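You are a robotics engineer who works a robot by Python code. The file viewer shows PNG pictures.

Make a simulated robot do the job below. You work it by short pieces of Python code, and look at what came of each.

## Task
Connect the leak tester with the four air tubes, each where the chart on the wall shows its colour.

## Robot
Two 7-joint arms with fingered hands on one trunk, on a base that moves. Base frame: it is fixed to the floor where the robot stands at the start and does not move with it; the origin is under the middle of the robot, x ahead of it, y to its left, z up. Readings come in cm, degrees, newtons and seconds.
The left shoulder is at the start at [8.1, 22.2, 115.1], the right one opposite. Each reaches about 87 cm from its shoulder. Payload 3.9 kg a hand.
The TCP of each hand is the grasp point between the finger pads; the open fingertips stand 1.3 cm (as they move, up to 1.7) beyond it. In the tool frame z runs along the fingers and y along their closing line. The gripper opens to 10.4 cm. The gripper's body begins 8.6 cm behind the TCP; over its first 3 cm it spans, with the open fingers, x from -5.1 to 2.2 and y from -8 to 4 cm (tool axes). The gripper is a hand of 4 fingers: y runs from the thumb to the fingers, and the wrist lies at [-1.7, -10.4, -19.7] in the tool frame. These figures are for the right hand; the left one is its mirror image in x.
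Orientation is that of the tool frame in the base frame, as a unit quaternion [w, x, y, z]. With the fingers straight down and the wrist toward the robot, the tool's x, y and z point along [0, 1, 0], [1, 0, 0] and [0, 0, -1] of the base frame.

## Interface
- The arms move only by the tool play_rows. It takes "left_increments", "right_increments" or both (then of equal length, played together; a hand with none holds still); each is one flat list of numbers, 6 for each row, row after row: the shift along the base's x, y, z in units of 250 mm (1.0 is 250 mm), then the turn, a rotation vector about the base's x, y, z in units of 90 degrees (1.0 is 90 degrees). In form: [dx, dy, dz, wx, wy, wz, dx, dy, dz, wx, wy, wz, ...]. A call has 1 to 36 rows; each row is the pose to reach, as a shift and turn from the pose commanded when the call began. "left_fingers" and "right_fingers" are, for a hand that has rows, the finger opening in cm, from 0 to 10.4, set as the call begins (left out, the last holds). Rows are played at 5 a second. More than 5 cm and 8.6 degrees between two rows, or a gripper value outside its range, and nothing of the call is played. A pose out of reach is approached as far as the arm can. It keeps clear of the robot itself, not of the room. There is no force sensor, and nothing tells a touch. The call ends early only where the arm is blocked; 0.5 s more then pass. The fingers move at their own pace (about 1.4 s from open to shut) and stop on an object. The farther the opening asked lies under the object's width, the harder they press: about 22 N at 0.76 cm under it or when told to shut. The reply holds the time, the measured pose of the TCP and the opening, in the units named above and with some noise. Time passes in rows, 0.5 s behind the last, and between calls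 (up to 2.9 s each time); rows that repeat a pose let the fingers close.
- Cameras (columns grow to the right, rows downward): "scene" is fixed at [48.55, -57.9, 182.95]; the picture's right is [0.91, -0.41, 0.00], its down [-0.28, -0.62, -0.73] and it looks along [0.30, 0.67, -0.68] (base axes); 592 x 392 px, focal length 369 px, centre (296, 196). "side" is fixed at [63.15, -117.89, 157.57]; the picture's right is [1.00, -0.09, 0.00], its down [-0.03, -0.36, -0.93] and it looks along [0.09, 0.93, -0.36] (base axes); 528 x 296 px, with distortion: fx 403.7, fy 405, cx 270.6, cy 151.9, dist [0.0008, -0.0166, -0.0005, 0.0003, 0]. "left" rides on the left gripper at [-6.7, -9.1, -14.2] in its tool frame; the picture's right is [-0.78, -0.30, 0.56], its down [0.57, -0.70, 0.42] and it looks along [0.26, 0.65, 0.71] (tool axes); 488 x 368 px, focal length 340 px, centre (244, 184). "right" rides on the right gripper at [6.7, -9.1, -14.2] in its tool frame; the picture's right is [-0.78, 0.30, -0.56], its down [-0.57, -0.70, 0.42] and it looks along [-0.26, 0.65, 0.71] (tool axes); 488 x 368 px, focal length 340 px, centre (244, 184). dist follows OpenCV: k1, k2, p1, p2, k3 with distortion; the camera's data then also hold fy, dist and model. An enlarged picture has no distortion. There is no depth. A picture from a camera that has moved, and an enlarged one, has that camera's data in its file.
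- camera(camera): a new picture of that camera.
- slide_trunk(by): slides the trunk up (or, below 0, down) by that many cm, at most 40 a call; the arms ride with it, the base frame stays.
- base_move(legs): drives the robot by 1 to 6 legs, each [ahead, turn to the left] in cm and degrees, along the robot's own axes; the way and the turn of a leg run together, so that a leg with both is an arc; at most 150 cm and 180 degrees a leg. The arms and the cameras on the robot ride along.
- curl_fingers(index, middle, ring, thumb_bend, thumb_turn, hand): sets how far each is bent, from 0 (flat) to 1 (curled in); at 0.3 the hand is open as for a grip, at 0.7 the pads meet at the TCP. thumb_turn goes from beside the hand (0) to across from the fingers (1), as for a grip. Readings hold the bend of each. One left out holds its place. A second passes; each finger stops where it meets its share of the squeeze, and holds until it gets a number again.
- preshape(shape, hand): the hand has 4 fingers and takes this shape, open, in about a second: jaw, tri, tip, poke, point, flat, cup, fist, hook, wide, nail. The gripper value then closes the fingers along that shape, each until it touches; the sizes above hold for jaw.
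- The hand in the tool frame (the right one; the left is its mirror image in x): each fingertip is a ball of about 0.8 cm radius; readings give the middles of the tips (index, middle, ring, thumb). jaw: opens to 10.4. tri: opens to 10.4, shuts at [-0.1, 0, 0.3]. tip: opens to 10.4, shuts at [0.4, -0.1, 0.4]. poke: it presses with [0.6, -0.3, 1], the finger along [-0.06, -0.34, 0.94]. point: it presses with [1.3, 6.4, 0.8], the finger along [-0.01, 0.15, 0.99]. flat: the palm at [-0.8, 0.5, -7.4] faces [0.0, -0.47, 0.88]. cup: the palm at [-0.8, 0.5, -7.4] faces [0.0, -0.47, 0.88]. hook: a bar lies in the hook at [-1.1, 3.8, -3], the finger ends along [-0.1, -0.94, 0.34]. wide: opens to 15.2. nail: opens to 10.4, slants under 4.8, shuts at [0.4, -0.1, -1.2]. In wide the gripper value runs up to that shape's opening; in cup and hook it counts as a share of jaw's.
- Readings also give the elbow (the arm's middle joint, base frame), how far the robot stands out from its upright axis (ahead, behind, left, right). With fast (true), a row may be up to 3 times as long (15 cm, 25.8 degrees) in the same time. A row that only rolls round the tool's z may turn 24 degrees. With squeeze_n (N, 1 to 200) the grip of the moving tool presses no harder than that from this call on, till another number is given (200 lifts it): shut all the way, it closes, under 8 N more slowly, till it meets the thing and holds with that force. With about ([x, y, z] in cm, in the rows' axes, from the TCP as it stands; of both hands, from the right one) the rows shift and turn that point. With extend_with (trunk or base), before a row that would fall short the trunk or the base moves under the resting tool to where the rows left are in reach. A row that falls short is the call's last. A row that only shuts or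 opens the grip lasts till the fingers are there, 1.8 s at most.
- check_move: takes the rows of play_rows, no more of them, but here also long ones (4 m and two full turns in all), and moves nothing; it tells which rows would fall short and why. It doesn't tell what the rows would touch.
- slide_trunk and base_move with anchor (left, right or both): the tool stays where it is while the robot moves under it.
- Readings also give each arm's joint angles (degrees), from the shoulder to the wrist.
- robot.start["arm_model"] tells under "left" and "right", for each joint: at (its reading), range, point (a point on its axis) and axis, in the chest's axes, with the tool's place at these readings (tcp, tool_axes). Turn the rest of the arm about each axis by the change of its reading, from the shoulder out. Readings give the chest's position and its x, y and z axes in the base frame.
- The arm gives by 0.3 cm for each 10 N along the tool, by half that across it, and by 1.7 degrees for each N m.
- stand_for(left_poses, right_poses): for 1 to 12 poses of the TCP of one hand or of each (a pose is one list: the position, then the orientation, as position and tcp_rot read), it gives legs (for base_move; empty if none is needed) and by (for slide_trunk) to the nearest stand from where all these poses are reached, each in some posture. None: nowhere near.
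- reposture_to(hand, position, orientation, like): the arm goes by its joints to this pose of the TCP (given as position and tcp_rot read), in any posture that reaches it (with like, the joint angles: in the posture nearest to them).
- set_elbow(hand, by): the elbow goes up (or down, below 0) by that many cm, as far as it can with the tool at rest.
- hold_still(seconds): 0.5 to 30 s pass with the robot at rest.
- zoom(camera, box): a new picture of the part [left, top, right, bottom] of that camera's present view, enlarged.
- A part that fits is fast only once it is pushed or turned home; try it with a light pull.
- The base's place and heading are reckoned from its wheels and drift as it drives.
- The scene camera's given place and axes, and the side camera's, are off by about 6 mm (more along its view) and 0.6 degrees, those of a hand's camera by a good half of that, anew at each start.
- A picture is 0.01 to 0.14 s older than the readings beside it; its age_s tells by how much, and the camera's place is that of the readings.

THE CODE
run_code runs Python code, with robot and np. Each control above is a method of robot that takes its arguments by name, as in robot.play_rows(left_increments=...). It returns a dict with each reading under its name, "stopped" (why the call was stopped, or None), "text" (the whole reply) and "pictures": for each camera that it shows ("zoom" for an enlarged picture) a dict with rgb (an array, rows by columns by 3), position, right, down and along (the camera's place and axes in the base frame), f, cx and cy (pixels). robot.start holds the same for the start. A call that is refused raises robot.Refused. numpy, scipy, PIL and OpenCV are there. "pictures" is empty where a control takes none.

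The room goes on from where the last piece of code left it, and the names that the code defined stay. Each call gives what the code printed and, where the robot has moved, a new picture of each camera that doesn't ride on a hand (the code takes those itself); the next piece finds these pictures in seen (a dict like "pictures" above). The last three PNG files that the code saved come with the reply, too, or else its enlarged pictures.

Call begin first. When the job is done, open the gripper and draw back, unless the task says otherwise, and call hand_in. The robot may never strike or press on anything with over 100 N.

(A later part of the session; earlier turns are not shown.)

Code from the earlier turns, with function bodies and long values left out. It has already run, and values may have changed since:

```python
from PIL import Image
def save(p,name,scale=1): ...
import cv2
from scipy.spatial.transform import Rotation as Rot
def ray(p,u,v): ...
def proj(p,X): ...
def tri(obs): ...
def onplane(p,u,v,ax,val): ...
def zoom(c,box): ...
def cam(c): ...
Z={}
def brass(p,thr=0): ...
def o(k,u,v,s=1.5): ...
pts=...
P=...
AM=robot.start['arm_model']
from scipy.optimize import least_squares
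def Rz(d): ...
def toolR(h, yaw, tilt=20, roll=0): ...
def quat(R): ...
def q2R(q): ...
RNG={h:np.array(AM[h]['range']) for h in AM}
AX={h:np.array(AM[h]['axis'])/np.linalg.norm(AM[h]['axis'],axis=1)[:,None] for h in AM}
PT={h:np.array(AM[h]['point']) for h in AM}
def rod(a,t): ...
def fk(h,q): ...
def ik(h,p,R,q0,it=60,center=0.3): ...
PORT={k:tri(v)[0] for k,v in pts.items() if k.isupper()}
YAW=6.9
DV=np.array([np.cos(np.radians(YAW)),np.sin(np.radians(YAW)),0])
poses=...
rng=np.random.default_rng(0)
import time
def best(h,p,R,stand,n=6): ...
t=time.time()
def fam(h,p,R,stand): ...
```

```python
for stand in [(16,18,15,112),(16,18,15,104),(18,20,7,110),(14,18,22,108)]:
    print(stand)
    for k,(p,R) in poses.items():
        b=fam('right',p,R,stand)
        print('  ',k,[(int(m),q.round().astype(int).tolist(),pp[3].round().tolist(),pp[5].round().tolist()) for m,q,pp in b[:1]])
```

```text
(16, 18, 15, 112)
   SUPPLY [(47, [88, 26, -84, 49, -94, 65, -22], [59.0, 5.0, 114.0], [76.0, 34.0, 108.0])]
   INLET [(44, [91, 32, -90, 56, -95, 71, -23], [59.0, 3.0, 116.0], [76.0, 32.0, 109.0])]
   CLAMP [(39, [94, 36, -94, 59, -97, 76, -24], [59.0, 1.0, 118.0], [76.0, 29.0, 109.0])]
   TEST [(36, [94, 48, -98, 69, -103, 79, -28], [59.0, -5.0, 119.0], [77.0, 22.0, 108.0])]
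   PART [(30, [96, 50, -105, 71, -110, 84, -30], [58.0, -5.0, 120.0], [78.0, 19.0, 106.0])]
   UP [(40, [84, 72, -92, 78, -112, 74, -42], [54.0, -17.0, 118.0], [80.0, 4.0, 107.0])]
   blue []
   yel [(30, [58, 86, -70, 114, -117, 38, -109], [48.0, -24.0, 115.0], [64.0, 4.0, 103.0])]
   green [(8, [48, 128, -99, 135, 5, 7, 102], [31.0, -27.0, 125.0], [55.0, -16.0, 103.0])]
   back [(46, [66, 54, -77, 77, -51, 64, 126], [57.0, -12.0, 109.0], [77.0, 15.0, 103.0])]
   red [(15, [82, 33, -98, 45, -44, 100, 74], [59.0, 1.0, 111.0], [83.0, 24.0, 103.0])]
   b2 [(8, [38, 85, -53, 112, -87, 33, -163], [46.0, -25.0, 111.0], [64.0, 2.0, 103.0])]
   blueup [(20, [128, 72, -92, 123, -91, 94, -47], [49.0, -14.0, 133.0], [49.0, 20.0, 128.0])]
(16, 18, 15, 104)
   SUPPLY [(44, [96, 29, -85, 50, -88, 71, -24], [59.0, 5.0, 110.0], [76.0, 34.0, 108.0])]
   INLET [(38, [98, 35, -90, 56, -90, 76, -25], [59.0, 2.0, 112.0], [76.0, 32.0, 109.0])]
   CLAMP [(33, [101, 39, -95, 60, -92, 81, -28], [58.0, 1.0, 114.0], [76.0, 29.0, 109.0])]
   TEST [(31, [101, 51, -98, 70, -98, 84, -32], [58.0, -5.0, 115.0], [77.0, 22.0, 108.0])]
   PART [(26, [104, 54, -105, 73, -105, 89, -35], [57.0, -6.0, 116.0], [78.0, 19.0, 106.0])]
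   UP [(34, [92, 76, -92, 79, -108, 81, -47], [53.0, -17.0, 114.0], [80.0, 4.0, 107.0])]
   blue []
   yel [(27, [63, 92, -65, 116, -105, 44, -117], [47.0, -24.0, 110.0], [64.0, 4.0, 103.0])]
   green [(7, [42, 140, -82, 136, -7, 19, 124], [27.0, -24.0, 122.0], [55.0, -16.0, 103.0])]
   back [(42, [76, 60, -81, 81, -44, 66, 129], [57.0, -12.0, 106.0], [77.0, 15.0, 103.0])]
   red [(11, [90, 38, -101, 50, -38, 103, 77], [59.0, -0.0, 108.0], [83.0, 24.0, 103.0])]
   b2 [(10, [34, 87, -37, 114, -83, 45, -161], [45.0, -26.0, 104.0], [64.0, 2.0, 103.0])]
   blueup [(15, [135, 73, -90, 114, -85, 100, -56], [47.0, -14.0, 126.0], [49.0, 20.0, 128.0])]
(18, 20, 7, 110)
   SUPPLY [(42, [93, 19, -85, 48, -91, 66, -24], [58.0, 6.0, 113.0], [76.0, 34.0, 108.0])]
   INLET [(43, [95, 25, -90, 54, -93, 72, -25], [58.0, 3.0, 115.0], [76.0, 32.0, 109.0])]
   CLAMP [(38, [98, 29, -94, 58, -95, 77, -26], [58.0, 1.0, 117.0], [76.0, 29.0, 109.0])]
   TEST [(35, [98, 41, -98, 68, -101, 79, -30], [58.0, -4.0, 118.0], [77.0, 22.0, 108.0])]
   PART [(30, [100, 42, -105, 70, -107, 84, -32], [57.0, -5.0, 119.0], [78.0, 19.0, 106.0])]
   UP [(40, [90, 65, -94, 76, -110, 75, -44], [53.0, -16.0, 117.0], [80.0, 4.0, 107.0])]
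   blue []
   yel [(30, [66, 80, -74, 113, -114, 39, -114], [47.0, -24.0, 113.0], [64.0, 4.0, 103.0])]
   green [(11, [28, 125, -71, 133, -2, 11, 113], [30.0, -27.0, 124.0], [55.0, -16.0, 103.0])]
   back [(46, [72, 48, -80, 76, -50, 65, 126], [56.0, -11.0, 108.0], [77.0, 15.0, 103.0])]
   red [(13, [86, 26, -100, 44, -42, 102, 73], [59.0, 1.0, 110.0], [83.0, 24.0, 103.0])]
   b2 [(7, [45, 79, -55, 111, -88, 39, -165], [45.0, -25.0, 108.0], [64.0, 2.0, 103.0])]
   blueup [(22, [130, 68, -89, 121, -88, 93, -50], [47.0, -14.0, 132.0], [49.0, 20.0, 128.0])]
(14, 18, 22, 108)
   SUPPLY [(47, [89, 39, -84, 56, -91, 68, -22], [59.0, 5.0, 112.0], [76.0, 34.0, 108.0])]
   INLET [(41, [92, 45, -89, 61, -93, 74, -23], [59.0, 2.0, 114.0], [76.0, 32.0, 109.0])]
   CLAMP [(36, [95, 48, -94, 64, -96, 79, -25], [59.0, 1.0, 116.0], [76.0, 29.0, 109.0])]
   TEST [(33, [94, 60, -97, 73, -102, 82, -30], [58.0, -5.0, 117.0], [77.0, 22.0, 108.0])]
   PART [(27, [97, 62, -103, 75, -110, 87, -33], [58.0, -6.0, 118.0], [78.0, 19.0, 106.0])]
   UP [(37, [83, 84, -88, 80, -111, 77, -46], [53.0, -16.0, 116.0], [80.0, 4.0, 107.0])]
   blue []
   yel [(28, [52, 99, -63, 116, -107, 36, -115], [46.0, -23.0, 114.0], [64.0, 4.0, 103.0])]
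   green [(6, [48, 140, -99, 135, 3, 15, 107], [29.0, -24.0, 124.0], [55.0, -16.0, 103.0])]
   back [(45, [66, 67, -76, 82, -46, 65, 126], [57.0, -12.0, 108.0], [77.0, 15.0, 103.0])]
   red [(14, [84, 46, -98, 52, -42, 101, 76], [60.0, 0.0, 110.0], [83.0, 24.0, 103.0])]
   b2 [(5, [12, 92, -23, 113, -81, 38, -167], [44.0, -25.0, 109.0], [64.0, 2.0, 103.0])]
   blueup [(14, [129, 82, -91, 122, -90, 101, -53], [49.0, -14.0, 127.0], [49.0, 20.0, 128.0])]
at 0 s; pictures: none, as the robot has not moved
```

```python
poses['green']=(np.array([62,-5,84.7]),toolR('right',110,15,5))
for hd,d,z in [(35,0,115),(35,10,115),(35,17,115),(35,22,115)]:
    stand=(d*np.cos(np.radians(hd)),d*np.sin(np.radians(hd)),hd,z)
    print(np.round(stand))
    for k,(p,R) in poses.items():
        b=fam('right',p,R,stand)
        print('  ',k,[(int(m),q.round().astype(int).tolist(),pp[3].round().tolist()) for m,q,pp in b[:1]])
for q in ([0,15,0,100,0,0,0],[-20,15,0,120,0,-30,0],[-20,15,0,120,80,-80,36]):
    p,R,pp,_=fk('left',q);print(q,p,R.T,pp[3],pp[5])
```

```text
[  0.   0.  35. 115.]
   SUPPLY []
   INLET []
   CLAMP []
   TEST []
   PART []
   UP [(16, [77, 48, -90, 18, -105, 70, -59], [49.0, -9.0, 115.0])]
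   blue [(25, [71, 75, -84, 117, -138, 60, -64], [47.0, -22.0, 118.0])]
   yel [(54, [67, 74, -83, 80, -109, 33, -111], [47.0, -22.0, 116.0])]
   green [(18, [32, 109, -64, 107, -78, 20, -153], [37.0, -35.0, 123.0])]
   back []
   red []
   b2 [(14, [94, 73, -133, 92, 4, 4, 137], [47.0, -20.0, 123.0])]
   blueup [(24, [117, 63, -101, 90, -100, 91, -53], [45.0, -13.0, 132.0])]
[  8.   6.  35. 115.]
   SUPPLY []
   INLET [(21, [83, 30, -84, 23, -96, 70, -34], [54.0, 6.0, 115.0])]
   CLAMP [(29, [84, 36, -90, 32, -99, 75, -33], [55.0, 4.0, 116.0])]
   TEST [(36, [84, 51, -96, 49, -103, 78, -31], [57.0, -4.0, 118.0])]
   PART [(31, [86, 54, -102, 52, -109, 84, -33], [57.0, -5.0, 119.0])]
   UP [(41, [76, 78, -90, 67, -110, 74, -39], [55.0, -17.0, 119.0])]
   blue [(6, [56, 84, -72, 137, -146, 69, -59], [53.0, -22.0, 117.0])]
   yel [(39, [51, 89, -67, 104, -123, 38, -98], [52.0, -24.0, 117.0])]
   green [(7, [64, 126, -108, 122, -76, 12, -165], [38.0, -33.0, 127.0])]
   back [(48, [58, 57, -70, 60, -50, 64, 123], [56.0, -11.0, 109.0])]
   red []
   b2 [(19, [41, 90, -63, 103, -89, 24, -152], [50.0, -26.0, 116.0])]
   blueup [(18, [122, 74, -100, 112, -98, 97, -43], [51.0, -13.0, 133.0])]
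[ 14.  10.  35. 115.]
   SUPPLY [(51, [81, 43, -84, 53, -96, 64, -15], [62.0, 4.0, 116.0])]
   INLET [(44, [84, 49, -89, 60, -98, 70, -16], [63.0, 1.0, 118.0])]
   CLAMP [(38, [86, 53, -93, 64, -100, 76, -17], [63.0, -0.0, 119.0])]
   TEST [(34, [85, 65, -96, 74, -106, 80, -20], [62.0, -6.0, 120.0])]
   PART [(27, [87, 67, -103, 76, -112, 87, -23], [62.0, -7.0, 121.0])]
   UP [(39, [69, 91, -84, 86, -114, 75, -34], [58.0, -19.0, 121.0])]
   blue []
   yel [(25, [37, 99, -57, 119, -129, 37, -89], [54.0, -24.0, 120.0])]
   green []
   back [(45, [53, 70, -72, 82, -48, 55, 127], [61.0, -13.0, 112.0])]
   red [(20, [71, 51, -91, 51, -46, 94, 78], [63.0, -2.0, 112.0])]
   b2 [(27, [39, 103, -67, 116, -93, 17, -144], [53.0, -24.0, 121.0])]
   blueup [(14, [125, 81, -99, 126, -94, 101, -37], [56.0, -13.0, 134.0])]
[ 18.  13.  35. 115.]
   SUPPLY [(51, [81, 52, -86, 71, -99, 64, -6], [67.0, 3.0, 117.0])]
   INLET [(43, [83, 57, -89, 76, -100, 71, -7], [67.0, 0.0, 119.0])]
   CLAMP [(37, [86, 61, -94, 79, -102, 78, -10], [67.0, -1.0, 120.0])]
   TEST [(32, [84, 73, -95, 88, -108, 82, -15], [66.0, -8.0, 121.0])]
   PART [(25, [87, 75, -102, 90, -114, 89, -18], [65.0, -8.0, 122.0])]
   UP [(39, [60, 100, -77, 97, -115, 75, -31], [59.0, -20.0, 122.0])]
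   blue []
   yel [(15, [28, 107, -51, 128, -135, 35, -80], [56.0, -22.0, 123.0])]
   green []
   back [(43, [49, 78, -72, 94, -48, 50, 128], [63.0, -14.0, 113.0])]
   red [(26, [68, 61, -88, 69, -48, 88, 84], [67.0, -4.0, 113.0])]
   b2 [(18, [30, 111, -63, 125, -99, 12, -138], [55.0, -23.0, 124.0])]
   blueup [(9, [127, 85, -97, 135, -90, 104, -32], [59.0, -12.0, 133.0])]
[0, 15, 0, 100, 0, 0, 0] [ 66.3   33.24 -23.52] [[-0.    0.97  0.26]
 [ 0.45 -0.23  0.86]
 [ 0.89  0.12 -0.44]] [  9.96  29.78 -27.93] [ 44.05  34.96 -23.45]
[-20, 15, 0, 120, 0, -30, 0] [ 52.68  36.57 -33.29] [[-0.01  0.97  0.26]
 [ 0.84 -0.13  0.53]
 [ 0.54  0.23 -0.81]] [ -0.81  29.52 -27.12] [ 33.2   35.12 -22.5 ]
[-20, 15, 0, 120, 80, -80, 36] [ 36.67  10.38 -35.48] [[-0.43  0.27 -0.86]
 [ 0.83 -0.26 -0.49]
 [-0.36 -0.93 -0.11]] [ -0.81  29.52 -27.12] [ 34.32  31.78 -29.59]
at 0 s; pictures: none, as the robot has not moved
```

```python
ST={'r':robot.start}
def upd(r):
    ST['r']=r
    if r.get('stopped'): print('STOPPED:',r['stopped'])
    return r
def pose(h):
    r=ST['r'];return np.array(r[h+'_position'],float),q2R(r[h+'_tcp_rot'])
def rows_for(dp,dR,step=3.0,astep=6.0,hold=0,ease=True):
    rv=Rot.from_matrix(dR).as_rotvec();ang=np.degrees(np.linalg.norm(rv))
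    n=max(1,int(np.ceil(max(np.linalg.norm(dp)/step,ang/astep))))
    s=np.arange(1,n+1)/n
    rows=[np.r_[np.array(dp)*t/25,rv*t/(np.pi/2)] for t in s]+[np.r_[np.array(dp)/25,rv/(np.pi/2)]]*hold
    return np.array(rows)
def rel(h,dp=(0,0,0),dR=np.eye(3),step=3.0,astep=6.0,hold=0,fingers=None,quiet=False,**kw):
    rows=rows_for(np.array(dp,float),dR,step,astep,hold)
    if len(rows)>36:
        half=Rot.from_rotvec(Rot.from_matrix(dR).as_rotvec()/2).as_matrix()
        r=rel(h,np.array(dp)/2,half,step,astep,0,fingers,True,**kw)
        if r.get('stopped'): return r
        return rel(h,np.array(dp)/2,half,step,astep,hold,fingers,quiet,**kw)
    a={h+'_increments':[float(x) for x in rows.ravel()]}
    if fingers is not None:a[h+'_fingers']=float(fingers)
    r=upd(robot.play_rows(**a,**kw))
    if not quiet: show(h)
    return r
def goto(h,p,R=None,**kw):
    p0,R0=pose(h)
    return rel(h,np.array(p,float)-p0,np.eye(3) if R is None else R@R0.T,**kw)
def chk(h,p,R):
    p0,R0=pose(h);rows=rows_for(np.array(p,float)-p0,R@R0.T,4,8)
    print(robot.check_move(**{h+'_increments':[float(x) for x in rows[:36].ravel()]})['text'])
def show(h):
    r=ST['r'];print(h,'t',r['time_s'],'p',r[h+'_position'],'q',r[h+'_tcp_rot'],'w',r[h+'_gripper_width'],'J',r[h+'_joint angles'],'elb',r[h+'_elbow'])
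p,R=pose('left')
chk('left',[30,36,108],R)
```

```text
left hand would fall short: row 4, 5, 6 (row 4: joint 4 at its end (1 is at the shoulder); short by 1.1 cm and 0.0 degrees; another posture of the arm reaches the last pose; with extend_with the robot looks for a place from which the rows are in reach)
left fingertips at the last pose, as now bent (base frame): [[35.9, 34.9, 107.8], [36.0, 37.2, 107.7], [36.0, 39.6, 108.1], [24.0, 36.1, 108.0]]
at 0 s; pictures: scene, side
```

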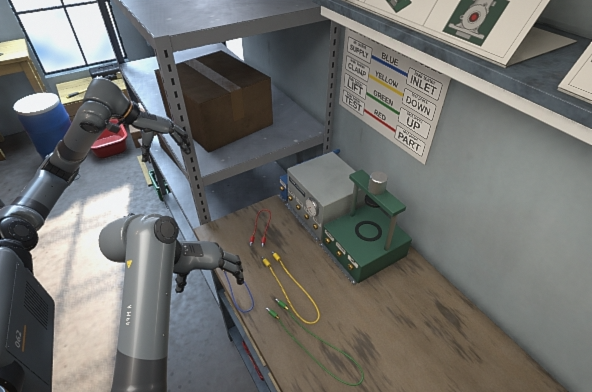

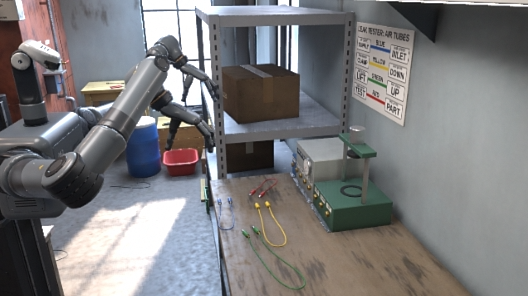

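```python
p,R=pose('left')
chk('left',[38,37,106],R)
goto('left',[38,37,106])
chk('left',[27,36,78],R)
```

```text
left hand would fall short: row 5 (row 5: joint 4 at its end (1 is at the shoulder); short by 3.2 cm and 0.0 degrees; another posture of the arm reaches the last pose; with extend_with the robot looks for a place from which the rows are in reach)
left fingertips at the last pose, as now bent (base frame): [[43.9, 35.9, 105.8], [44.0, 38.2, 105.7], [44.0, 40.6, 106.1], [32.0, 37.1, 106.0]]
left t 2.2 p [39.68, 36.68, 108.07] q [0.001, 0.707, 0.707, 0.0] w 10.36 J [-39.2, 77.8, 62.3, 144.0, 85.1, -79.2, 35.7] elb [-0.61, 50.36, 113.75]
left hand would fall short: row 1, 2, 3, 4, 5, 6, 7, 8, 9 (row 1: joint 4 at its end (1 is at the shoulder); short by 3.3 cm and 0.0 degrees; another posture of the arm reaches the last pose; with extend_with the robot looks for a place from which the rows are in reach)
left fingertips at the last pose, as now bent (base frame): [[32.9, 34.9, 77.7], [33.0, 37.2, 77.6], [33.0, 39.6, 78.0], [21.0, 36.2, 77.9]]
at 2 s; pictures: scene, side
```

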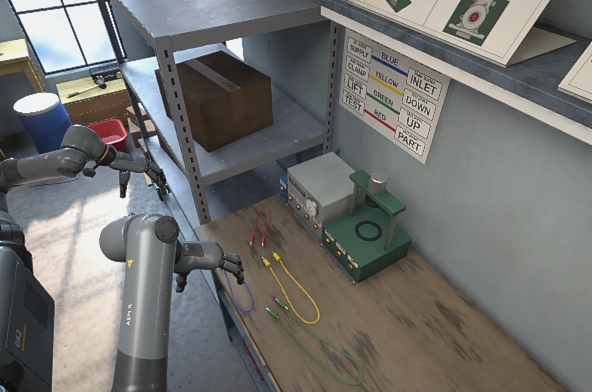

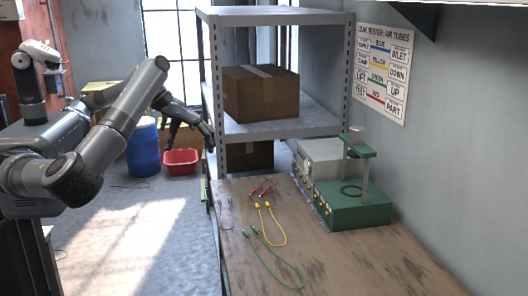

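```python
goto('left',[40,43,104])
goto('left',[39,43,84])
R=Rot.from_euler('y',35,degrees=True).as_matrix()@pose('left')[1]
chk('left',[24,40,72],R)
```

```text
left t 3.3 p [39.89, 43.0, 103.98] q [0.001, 0.707, 0.707, 0.0] w 10.36 J [-42.7, 71.4, 57.1, 138.2, 80.6, -73.8, 23.6] elb [-3.54, 49.12, 111.38]
left t 5.2 p [39.14, 43.09, 83.89] q [0.001, 0.707, 0.707, 0.0] w 10.36 J [-47.7, 65.8, 21.8, 134.8, 48.6, -47.3, 26.4] elb [-6.2, 47.73, 107.98]
every row is in reach
left fingertips at the last pose, as now bent (base frame): [[28.7, 38.9, 68.5], [28.7, 41.2, 68.3], [28.9, 43.6, 68.7], [19.0, 40.1, 75.5]]
at 5 s; pictures: scene, side
```

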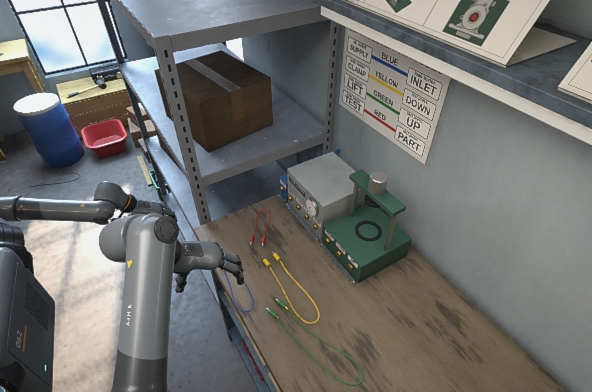

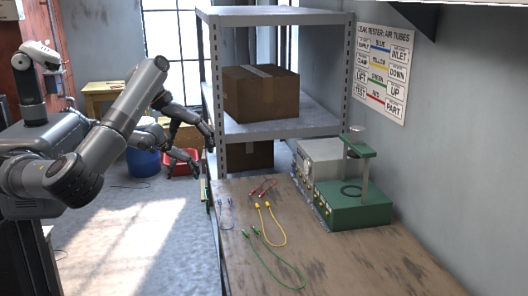

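```python
R=Rot.from_euler('x',-28,degrees=True).as_matrix()@Rot.from_euler('y',40,degrees=True).as_matrix()@pose('left')[1]
goto('left',[24,40,72],R)
Z['lb']=cam('left');save(Z['lb'],'a.png',2);print({k:v for k,v in Z['lb'].items() if k!='rgb'});print(ST['r']['stands out'])
```

```text
left t 7.5 p [23.99, 39.82, 72.3] q [-0.073, 0.702, 0.587, -0.397] w 10.36 J [-38.5, 74.1, 5.1, 113.9, 97.9, -66.3, -2.0] elb [-1.75, 49.49, 108.98]
{'position': array([26.31, 41.94, 90.19]), 'right': array([-0.58, -0.8 ,  0.16]), 'down': array([-0.81,  0.56, -0.16]), 'along': array([ 0.04, -0.22, -0.97]), 'f': 339.8, 'cx': 244.0, 'cy': 184.0, 'age_s': 0.026}
[57.4, 23.5, 56.3, 48.4]
at 7 s; pictures: scene, side, a.png
```

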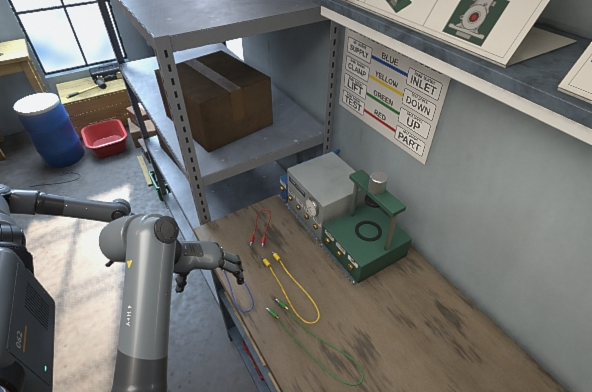

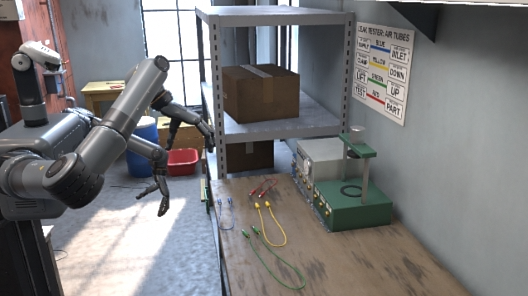

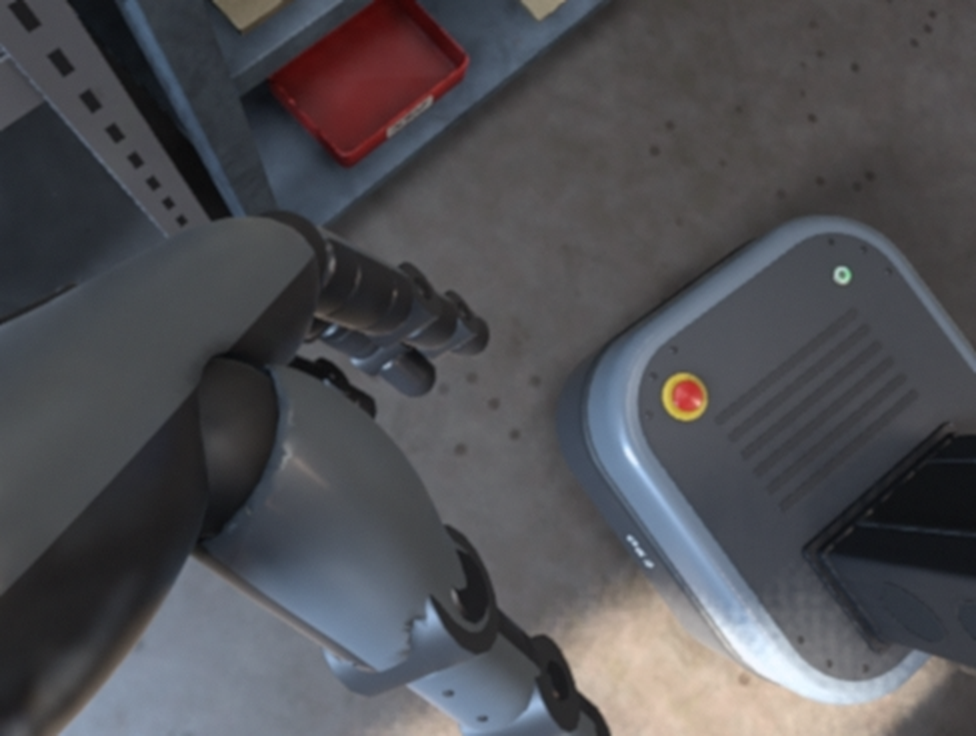

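```python
r=upd(robot.base_move(legs=[[0,35]]));print(r['text'])
for s in ('tri','tip','nail','jaw'):
    r=upd(robot.preshape(shape=s,hand='right'))
    for w in (4,1.6):
        r=rel('right',fingers=w,hold=5,quiet=True)
        print(s,w,r['right_gripper_width'],r['right_bend'],r['right_fingertips'])
```

```text
time_s: 9.7
left_position: [-3.6, 46.27, 72.29]
left_tcp_rot: [0.052, 0.49, 0.773, -0.399]
left_gripper_width: 10.36
left_shape: jaw
left_bend: [0.3, 0.3, 0.3, 0.3, 0.98]
left_fingertips: [[-1.23, 5.91, 0.28], [1.04, 5.96, 0.44], [3.54, 5.99, 0.04], [-0.1, -6.01, 0.01]]
left_joint angles: [-38.7, 74.1, 5.3, 114.0, 97.8, -66.2, -2.0]
left_elbow: [-30.36, 39.29, 108.8]
right_position: [45.95, 21.0, 117.15]
right_tcp_rot: [0.0, 0.458, 0.889, 0.0]
right_gripper_width: 10.36
right_shape: jaw
right_bend: [0.3, 0.3, 0.3, 0.3, 0.98]
right_fingertips: [[1.14, 5.87, 0.3], [-1.18, 6.02, 0.38], [-3.5, 5.9, -0.03], [-0.01, -5.95, 0.03]]
right_joint angles: [84.8, 65.1, -40.2, 107.5, -103.3, 101.2, -123.8]
right_elbow: [48.08, -16.01, 122.41]
trunk travel left (down, up): [-59.7, 34.3]
robot x, y, heading: [0.18, -0.1, 35.6]
stands out: [57.4, 23.7, 56.3, 48.5]
chest position: [0.13, -0.01, 114.43]
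chest axes: [[0.8144, 0.5803, -0.0002], [-0.5803, 0.8144, 0.0004], [0.0004, -0.0002, 1.0]]
tri 4 3.97 [0.54, 0.55, 0.95, 0.55, 1.0] [[0.92, 2.88, 0.41], [-1.09, 2.78, 0.4], [-3.05, -0.71, -5.35], [-0.03, -2.86, 0.31]]
tri 1.6 1.61 [0.64, 0.64, 0.95, 0.64, 1.0] [[0.85, 1.54, 0.4], [-1.16, 1.58, 0.43], [-3.05, -0.71, -5.35], [0.04, -1.69, 0.32]]
tip 4 3.93 [0.55, 0.93, 0.95, 0.55, 1.0] [[0.86, 2.58, 0.38], [-1.17, -0.23, -4.6], [-3.05, -0.71, -5.35], [0.0, -2.78, 0.36]]
tip 1.6 1.56 [0.64, 0.93, 0.95, 0.64, 1.0] [[0.78, 1.44, 0.31], [-1.09, -0.3, -4.45], [-3.05, -0.71, -5.35], [0.04, -1.69, 0.29]]
nail 4 3.92 [0.65, 0.93, 0.95, 0.44, 1.0] [[1.03, 2.59, -1.08], [-0.98, -0.34, -4.59], [-3.05, -0.71, -5.35], [0.14, -2.94, -1.29]]
nail 1.6 1.63 [0.73, 0.93, 0.95, 0.5, 1.0] [[0.88, 1.48, -1.23], [-1.07, -0.25, -4.5], [-3.05, -0.71, -5.35], [-0.05, -1.73, -1.33]]
jaw 4 3.98 [0.55, 0.54, 0.54, 0.55, 1.0] [[0.82, 2.79, 0.4], [-1.08, 2.75, 0.34], [-3.21, 2.75, 0.15], [0.06, -2.91, 0.31]]
jaw 1.6 1.57 [0.64, 0.64, 0.64, 0.64, 1.0] [[0.78, 1.63, 0.42], [-1.1, 1.55, 0.43], [-3.09, 1.58, 0.07], [0.05, -1.69, 0.26]]
at 33 s; pictures: scene, side
```

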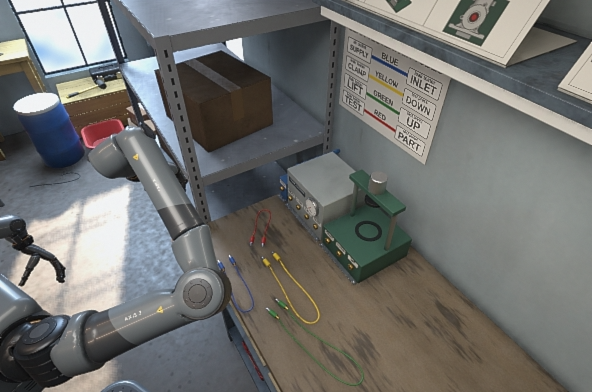

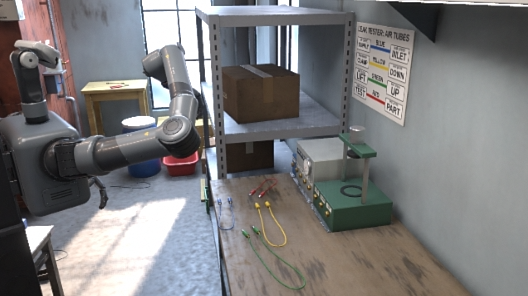

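```python
upd(robot.preshape(shape='tri',hand='right'))
R=toolR('right',90,10,0)
chk('right',[56,13,98],R)
goto('right',[56,13,98],R,fingers=4.5)
V=[]
def snap(c='right',name=None,scale=2):
    p=cam(c); p['tcp']=pose('right'); V.append(p)
    if name: save(p,name,scale)
    return p
p=snap(name='a.png')
```

```text
every row is in reach
right fingertips at the last pose, as now bent (base frame): [[61.9, 14.3, 98.0], [62.0, 12.0, 97.5], [55.3, 9.1, 102.9], [49.9, 13.0, 98.0]]
right t 35.9 p [55.95, 12.96, 98.27] q [-0.062, 0.705, 0.704, 0.062] w 4.49 J [57.1, 82.4, -45.0, 120.0, -119.8, 84.7, -90.2] elb [45.43, -26.62, 117.19]
at 36 s; pictures: scene, side, a.png
```

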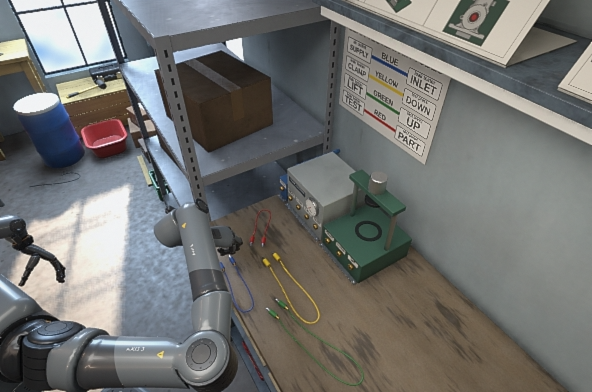

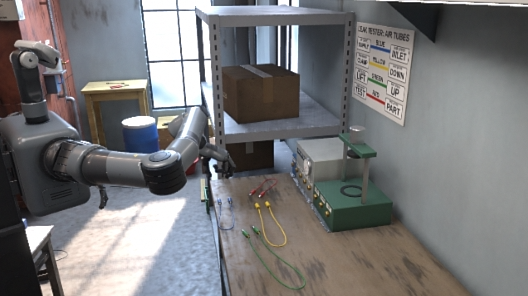

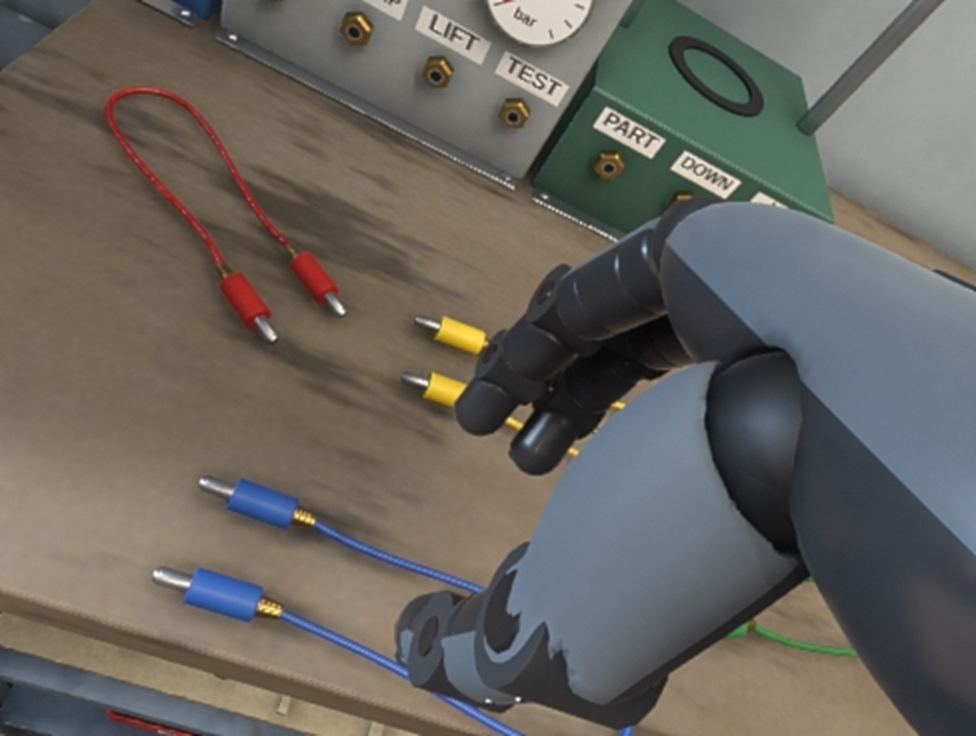

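```python
def zat(c,p,X,k=6):
    u,v=proj(p,X);H,W=p['rgb'].shape[:2];w,h=W/k,H/k
    if not(6<u<W-6 and 6<v<H-6): return None
    l=min(max(u-w/2,0),W-w);t=min(max(v-h/2,0),H-h)
    return zoom(c,[l,t,l+w,t+h])
FE=dict(PORT)
FE['b1']=onplane(V[0],100,241.5,2,84.6);FE['b2']=onplane(V[0],77,287,2,84.6)
FE['r1']=onplane(V[0],171,156.5,2,84.6);FE['r2']=onplane(V[0],137,169,2,84.6)
FE['y1']=onplane(V[0],208,160,2,84.6);FE['y2']=onplane(V[0],201,188,2,84.6)
print(FE)
CAL=[]
def calview():
    p=snap(); zs={}
    for k,X in FE.items():
        z=zat('right',p,X)
        if z is not None: zs[k]=z
    CAL.append((p,zs))
calview()
for pp,R in [([62,12,100],toolR('right',90,10,-25)),([62,16,104],toolR('right',60,30,0)),([68,18,100],toolR('right',30,40,10)),([70,18,99],toolR('right',-10,45,15))]:
    chk('right',pp,R)
    r=goto('right',pp,R,hold=2)
    calview()
def montage(ims,cols,name,sz=None):
    ims=[np.asarray(i).astype(np.uint8) for i in ims]
    if sz: ims=[cv2.resize(i,sz,interpolation=cv2.INTER_AREA if i.shape[1]>sz[0] else cv2.INTER_CUBIC) for i in ims]
    h=max(i.shape[0] for i in ims);w=max(i.shape[1] for i in ims);n=(len(ims)+cols-1)//cols
    M=np.zeros((n*h,cols*w,3),np.uint8)
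    for j,i in enumerate(ims): M[j//cols*h:j//cols*h+i.shape[0],j%cols*w:j%cols*w+i.shape[1]]=i
    Image.fromarray(M).save(name)
montage([c[0]['rgb'] for c in CAL],3,'a.png')
```

```text
{'SUPPLY': array([86.55, 40.39, 88.78]), 'INLET': array([87.24, 34.16, 88.92]), 'CLAMP': array([87.94, 28.55, 88.94]), 'LIFT': array([88.63, 23.15, 88.86]), 'TEST': array([89.32, 17.48, 88.69]), 'PART': array([90.19, 10.11, 88.74]), 'DOWN': array([90.97,  3.9 , 88.77]), 'UP': array([91.73, -2.27, 88.83]), 'b1': array([58.44, 21.18, 84.6 ]), 'b2': array([54.46, 20.62, 84.6 ]), 'r1': array([70.2 , 20.23, 84.6 ]), 'r2': array([66.68, 22.3 , 84.6 ]), 'y1': array([72.38, 16.63, 84.6 ]), 'y2': array([68.48, 15.84, 84.6 ])}
every row is in reach
right fingertips at the last pose, as now bent (base frame): [[64.9, 13.1, 100.9], [65.0, 11.1, 100.5], [59.4, 8.2, 103.9], [59.4, 12.1, 98.2]]
right t 37.4 p [62.21, 12.06, 99.84] q [0.092, 0.674, 0.702, 0.212] w 4.49 J [56.4, 84.2, -49.0, 126.2, -147.0, 83.1, -84.5] elb [44.94, -27.28, 117.57]
every row is in reach
right fingertips at the last pose, as now bent (base frame): [[65.0, 15.4, 104.1], [64.1, 13.8, 103.1], [58.6, 11.8, 107.1], [59.2, 17.7, 103.7]]
right t 39.4 p [61.74, 16.07, 103.88] q [-0.127, 0.837, 0.483, 0.224] w 4.49 J [59.7, 72.4, -40.1, 112.9, -132.0, 96.7, -60.9] elb [47.43, -22.54, 115.05]
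every row is in reach
right fingertips at the last pose, as now bent (base frame): [[70.5, 15.8, 99.9], [69.0, 15.2, 98.6], [63.0, 15.3, 102.4], [66.7, 20.7, 100.4]]
right t 41.2 p [68.03, 17.93, 99.93] q [-0.169, 0.912, 0.212, 0.308] w 4.49 J [64.4, 60.5, -50.2, 96.2, -140.3, 101.1, -29.8] elb [48.99, -16.67, 113.88]
every row is in reach
right fingertips at the last pose, as now bent (base frame): [[70.6, 14.9, 98.8], [69.2, 15.5, 97.4], [64.3, 19.3, 101.0], [70.8, 21.0, 99.7]]
right t 43.1 p [69.95, 17.87, 99.13] q [-0.086, 0.909, -0.129, 0.388] w 4.49 J [85.2, 45.0, -76.1, 65.9, -125.8, 110.3, 7.2] elb [48.23, -5.79, 119.04]
at 43 s; pictures: scene, side, a.png
```

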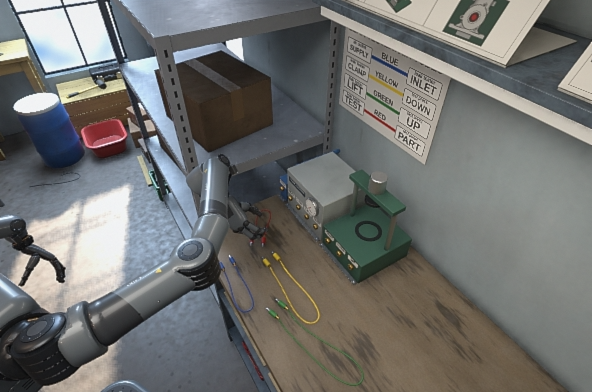

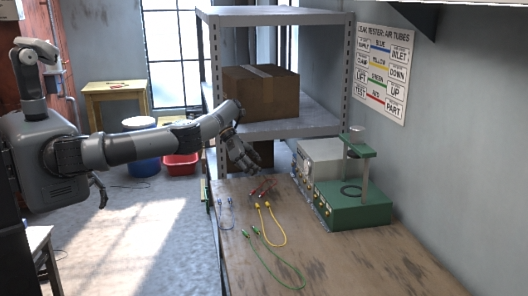

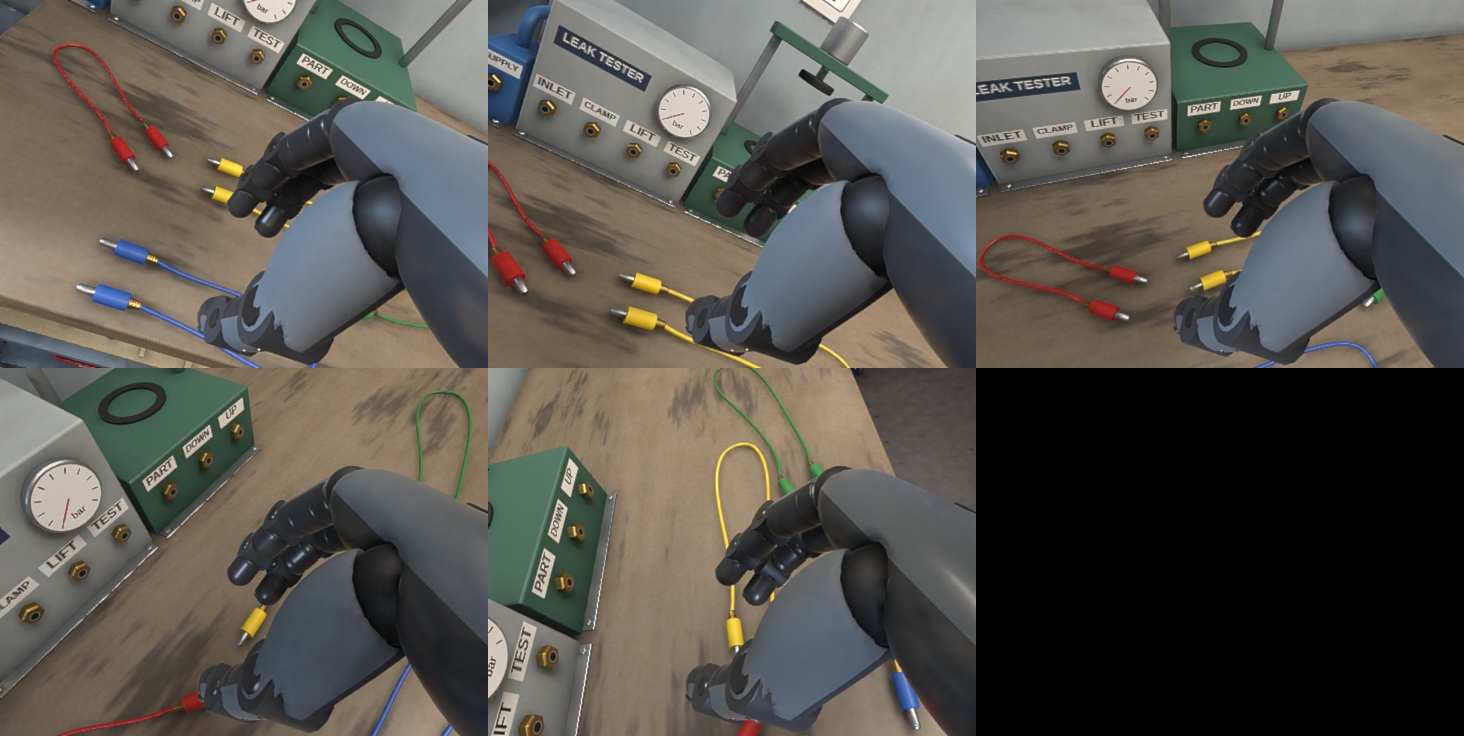

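```python
def hole(z,X):
    im=z['rgb'].astype(np.uint8);hsv=cv2.cvtColor(cv2.GaussianBlur(im,(3,3),0),cv2.COLOR_RGB2HSV)
    m=((hsv[...,0]>10)&(hsv[...,0]<32)&(hsv[...,1]>135)&(hsv[...,2]>25)).astype(np.uint8)
    m=cv2.morphologyEx(m,cv2.MORPH_OPEN,np.ones((3,3),np.uint8))
    m=cv2.morphologyEx(m,cv2.MORPH_CLOSE,np.ones((7,7),np.uint8))
    n,l,st,c=cv2.connectedComponentsWithStats(m);uv=proj(z,X)
    dist=np.linalg.norm(X-z['position']);sc=z['f']/dist
    cand=[i for i in range(1,n) if st[i,4]>0.5*sc*sc and np.linalg.norm(c[i]-uv)<2.0*sc]
    if not cand: return None
    i=min(cand,key=lambda i:np.linalg.norm(c[i]-uv))
    hull=cv2.convexHull(np.argwhere(l==i)[:,::-1].astype(np.int32));hm=np.zeros_like(m);cv2.fillConvexPoly(hm,hull,1)
    g=cv2.GaussianBlur(im.astype(np.float32),(0,0),1.0)
    # non-brass area inside the hull = ring + hole
    inner=((hm>0)&(l!=i)).astype(np.uint8);inner=cv2.morphologyEx(inner,cv2.MORPH_OPEN,np.ones((5,5),np.uint8))
    n2,l2,st2,c2=cv2.connectedComponentsWithStats(inner)
    if n2<2: return None
    j=1+np.argmax(st2[1:,4]);hull2=cv2.convexHull(np.argwhere(l2==j)[:,::-1].astype(np.int32));h2=np.zeros_like(m);cv2.fillConvexPoly(h2,hull2,1)
    h2=cv2.dilate(h2,np.ones((5,5),np.uint8))
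    R_=g[...,0];lo=np.percentile(R_[h2>0],5);hi=np.percentile(R_[h2>0],75)
    d=((R_<(lo+hi)/2)&(h2>0)).astype(np.uint8);d=cv2.morphologyEx(d,cv2.MORPH_OPEN,np.ones((3,3),np.uint8))
    n3,l3,st3,c3=cv2.connectedComponentsWithStats(d)
    if n3<2: return None
    k=1+np.argmax(st3[1:,4]);return c3[k]+0.5
def crop(z,uv,half,out=200,marks=()):
    s=out/(2*half);M=np.array([[s,0,out/2-s*(uv[0]-0.5)-0.5],[0,s,out/2-s*(uv[1]-0.5)-0.5]])
    im=cv2.warpAffine(z['rgb'].astype(np.uint8),M,(out,out),flags=cv2.INTER_CUBIC)
    for m,col in marks:
        q=(np.array(m)-uv)*s+out/2
        cv2.drawMarker(im,(int(q[0]),int(q[1])),col,cv2.MARKER_CROSS,9,1)
    return im
OB=[];ims=[]
for i,(p,zs) in enumerate(CAL):
    for k,z in zs.items():
        if k in PORT:
            h=hole(z,PORT[k]);uv=proj(z,PORT[k])
            im=crop(z,uv if h is None else h,60,180,[(uv,(255,0,0))]+([] if h is None else [(h,(0,255,0))]))
            cv2.putText(im,f'{i} {k}',(2,14),0,0.5,(255,255,255),1);ims.append(im)
            if h is not None: OB.append((i,k,z,h))
montage(ims,7,'a.png')
```

```text
at 43 s; pictures: a.png
```

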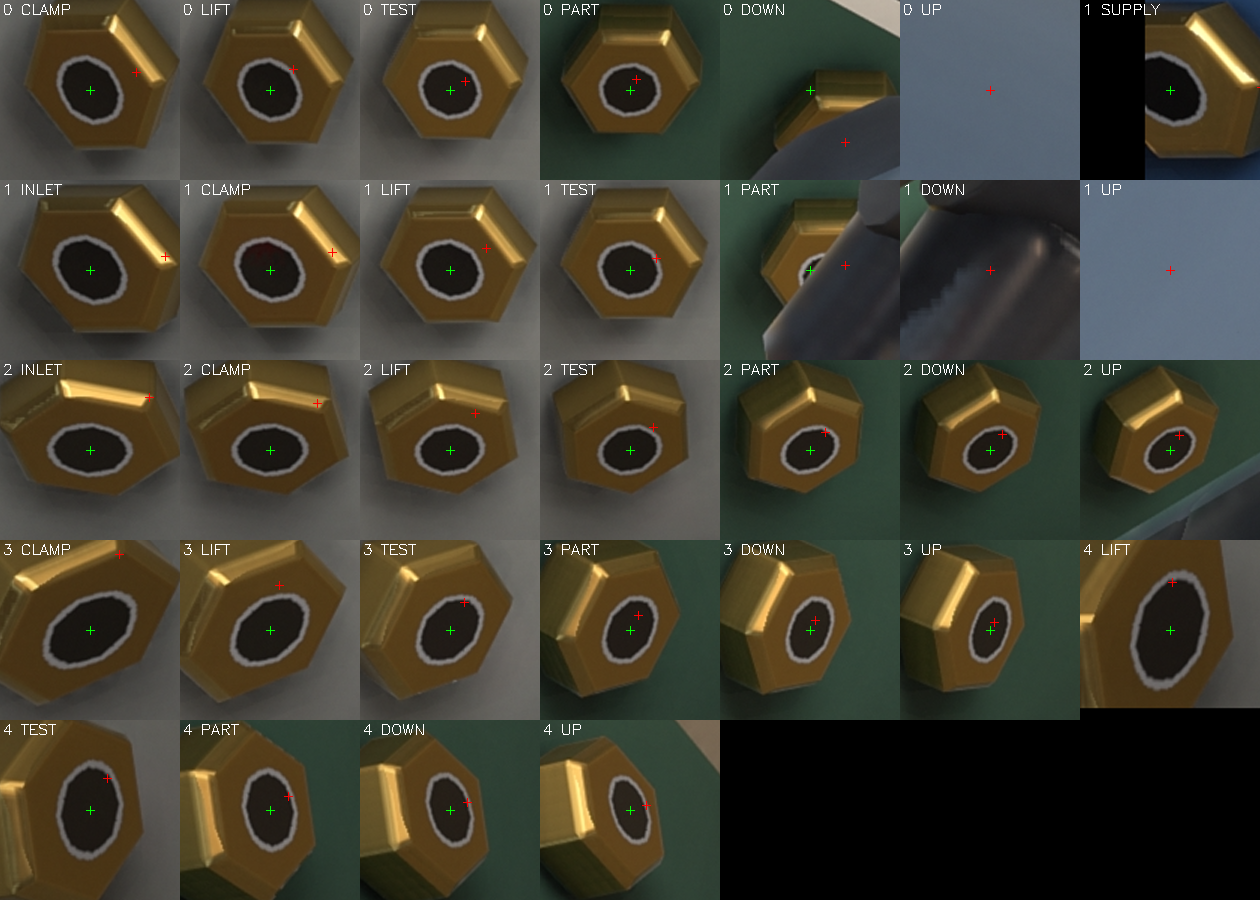

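```python
OB=[t for t in OB if (t[0],t[1]) not in [(0,'DOWN'),(1,'PART'),(1,'SUPPLY')]]
ims=[]
for i,(p,zs) in enumerate(CAL):
    for k,z in zs.items():
        if k not in PORT:
            im=z['rgb'].astype(np.uint8).copy();cv2.putText(im,f'{i} {k}',(2,30),0,1,(255,255,255),2);ims.append(im)
montage(ims,5,'a.png',(305,230))
def corr(p,c):
    q=dict(p);B=np.c_[p['right'],p['down'],p['along']]
    U,_,Vt=np.linalg.svd(B);B=U@Vt
    q['position']=p['position']+B@c[:3];B2=B@Rot.from_rotvec(np.radians(c[3:6])).as_matrix()
    q['right'],q['down'],q['along']=B2.T;return q
def wcorr(p,c):
    q=dict(p);W=Rot.from_rotvec(np.radians(c[3:6])).as_matrix();q['position']=p['position']+c[:3]
    for k in('right','down','along'):q[k]=W@p[k]
    return q
def bundle(OB,X0,nv):
    keys=sorted(set(t[1] for t in OB))
    def res(x):
        c=x[:6];X={k:x[6+3*j:9+3*j] for j,k in enumerate(keys)};e=x[6+3*len(keys):].reshape(nv,6)
        r=[c[:3]/0.3,c[3:]/0.35,(e[:,:3]/0.04).ravel(),(e[:,3:]/0.08).ravel()]
        for i,k,z,h in OB:
            r.append((proj(wcorr(corr(z,c),e[i]),X[k])-h)/(z['f']/340)/0.25)
        return np.concatenate(r)
    x0=np.r_[np.zeros(6),np.concatenate([X0[k] for k in keys]),np.zeros(6*nv)]
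    s=least_squares(res,x0);C=np.linalg.inv(s.jac.T@s.jac);sd=np.sqrt(np.diag(C))
    print('cam',s.x[:6],sd[:6],'chi',np.sqrt(np.mean(s.fun**2)),np.abs(s.fun).max())
    print(s.x[6+3*len(keys):].reshape(nv,6))
    X={k:s.x[6+3*j:9+3*j] for j,k in enumerate(keys)}
    for j,k in enumerate(keys):print(k,X[k],sd[6+3*j:9+3*j])
    return s.x[:6],X
CC,X=bundle(OB,PORT,len(CAL))
print(CAL[0][1]['TEST']['position'],CAL[0][0]['position'],CAL[0][1]['PART']['position'])
```

```text
cam [ 0.13 -0.11  0.28  0.19  0.11 -0.13] [0.12 0.17 0.2  0.21 0.16 0.24] chi 0.2132026265711746 0.935148932854623
[[-0.    0.01 -0.    0.01  0.02  0.03]
 [ 0.   -0.01  0.01 -0.01 -0.03 -0.02]
 [-0.01 -0.01  0.01 -0.02 -0.   -0.02]
 [ 0.01  0.01 -0.    0.05 -0.01  0.01]
 [-0.01 -0.   -0.   -0.02  0.01  0.  ]]
CLAMP [87.26 28.78 88.94] [0.27 0.18 0.28]
DOWN [90.49  4.07 89.15] [0.31 0.14 0.28]
INLET [86.52 34.39 88.91] [0.3  0.24 0.3 ]
LIFT [88.02 23.18 88.97] [0.27 0.13 0.27]
PART [89.72 10.21 89.08] [0.28 0.08 0.26]
TEST [88.75 17.58 89.02] [0.27 0.1  0.26]
UP [91.33 -2.09 89.16] [0.33 0.2  0.29]
[ 46.87  17.01 113.49] [ 46.87  17.01 113.49] [ 46.87  17.01 113.49]
at 43 s; pictures: a.png
```

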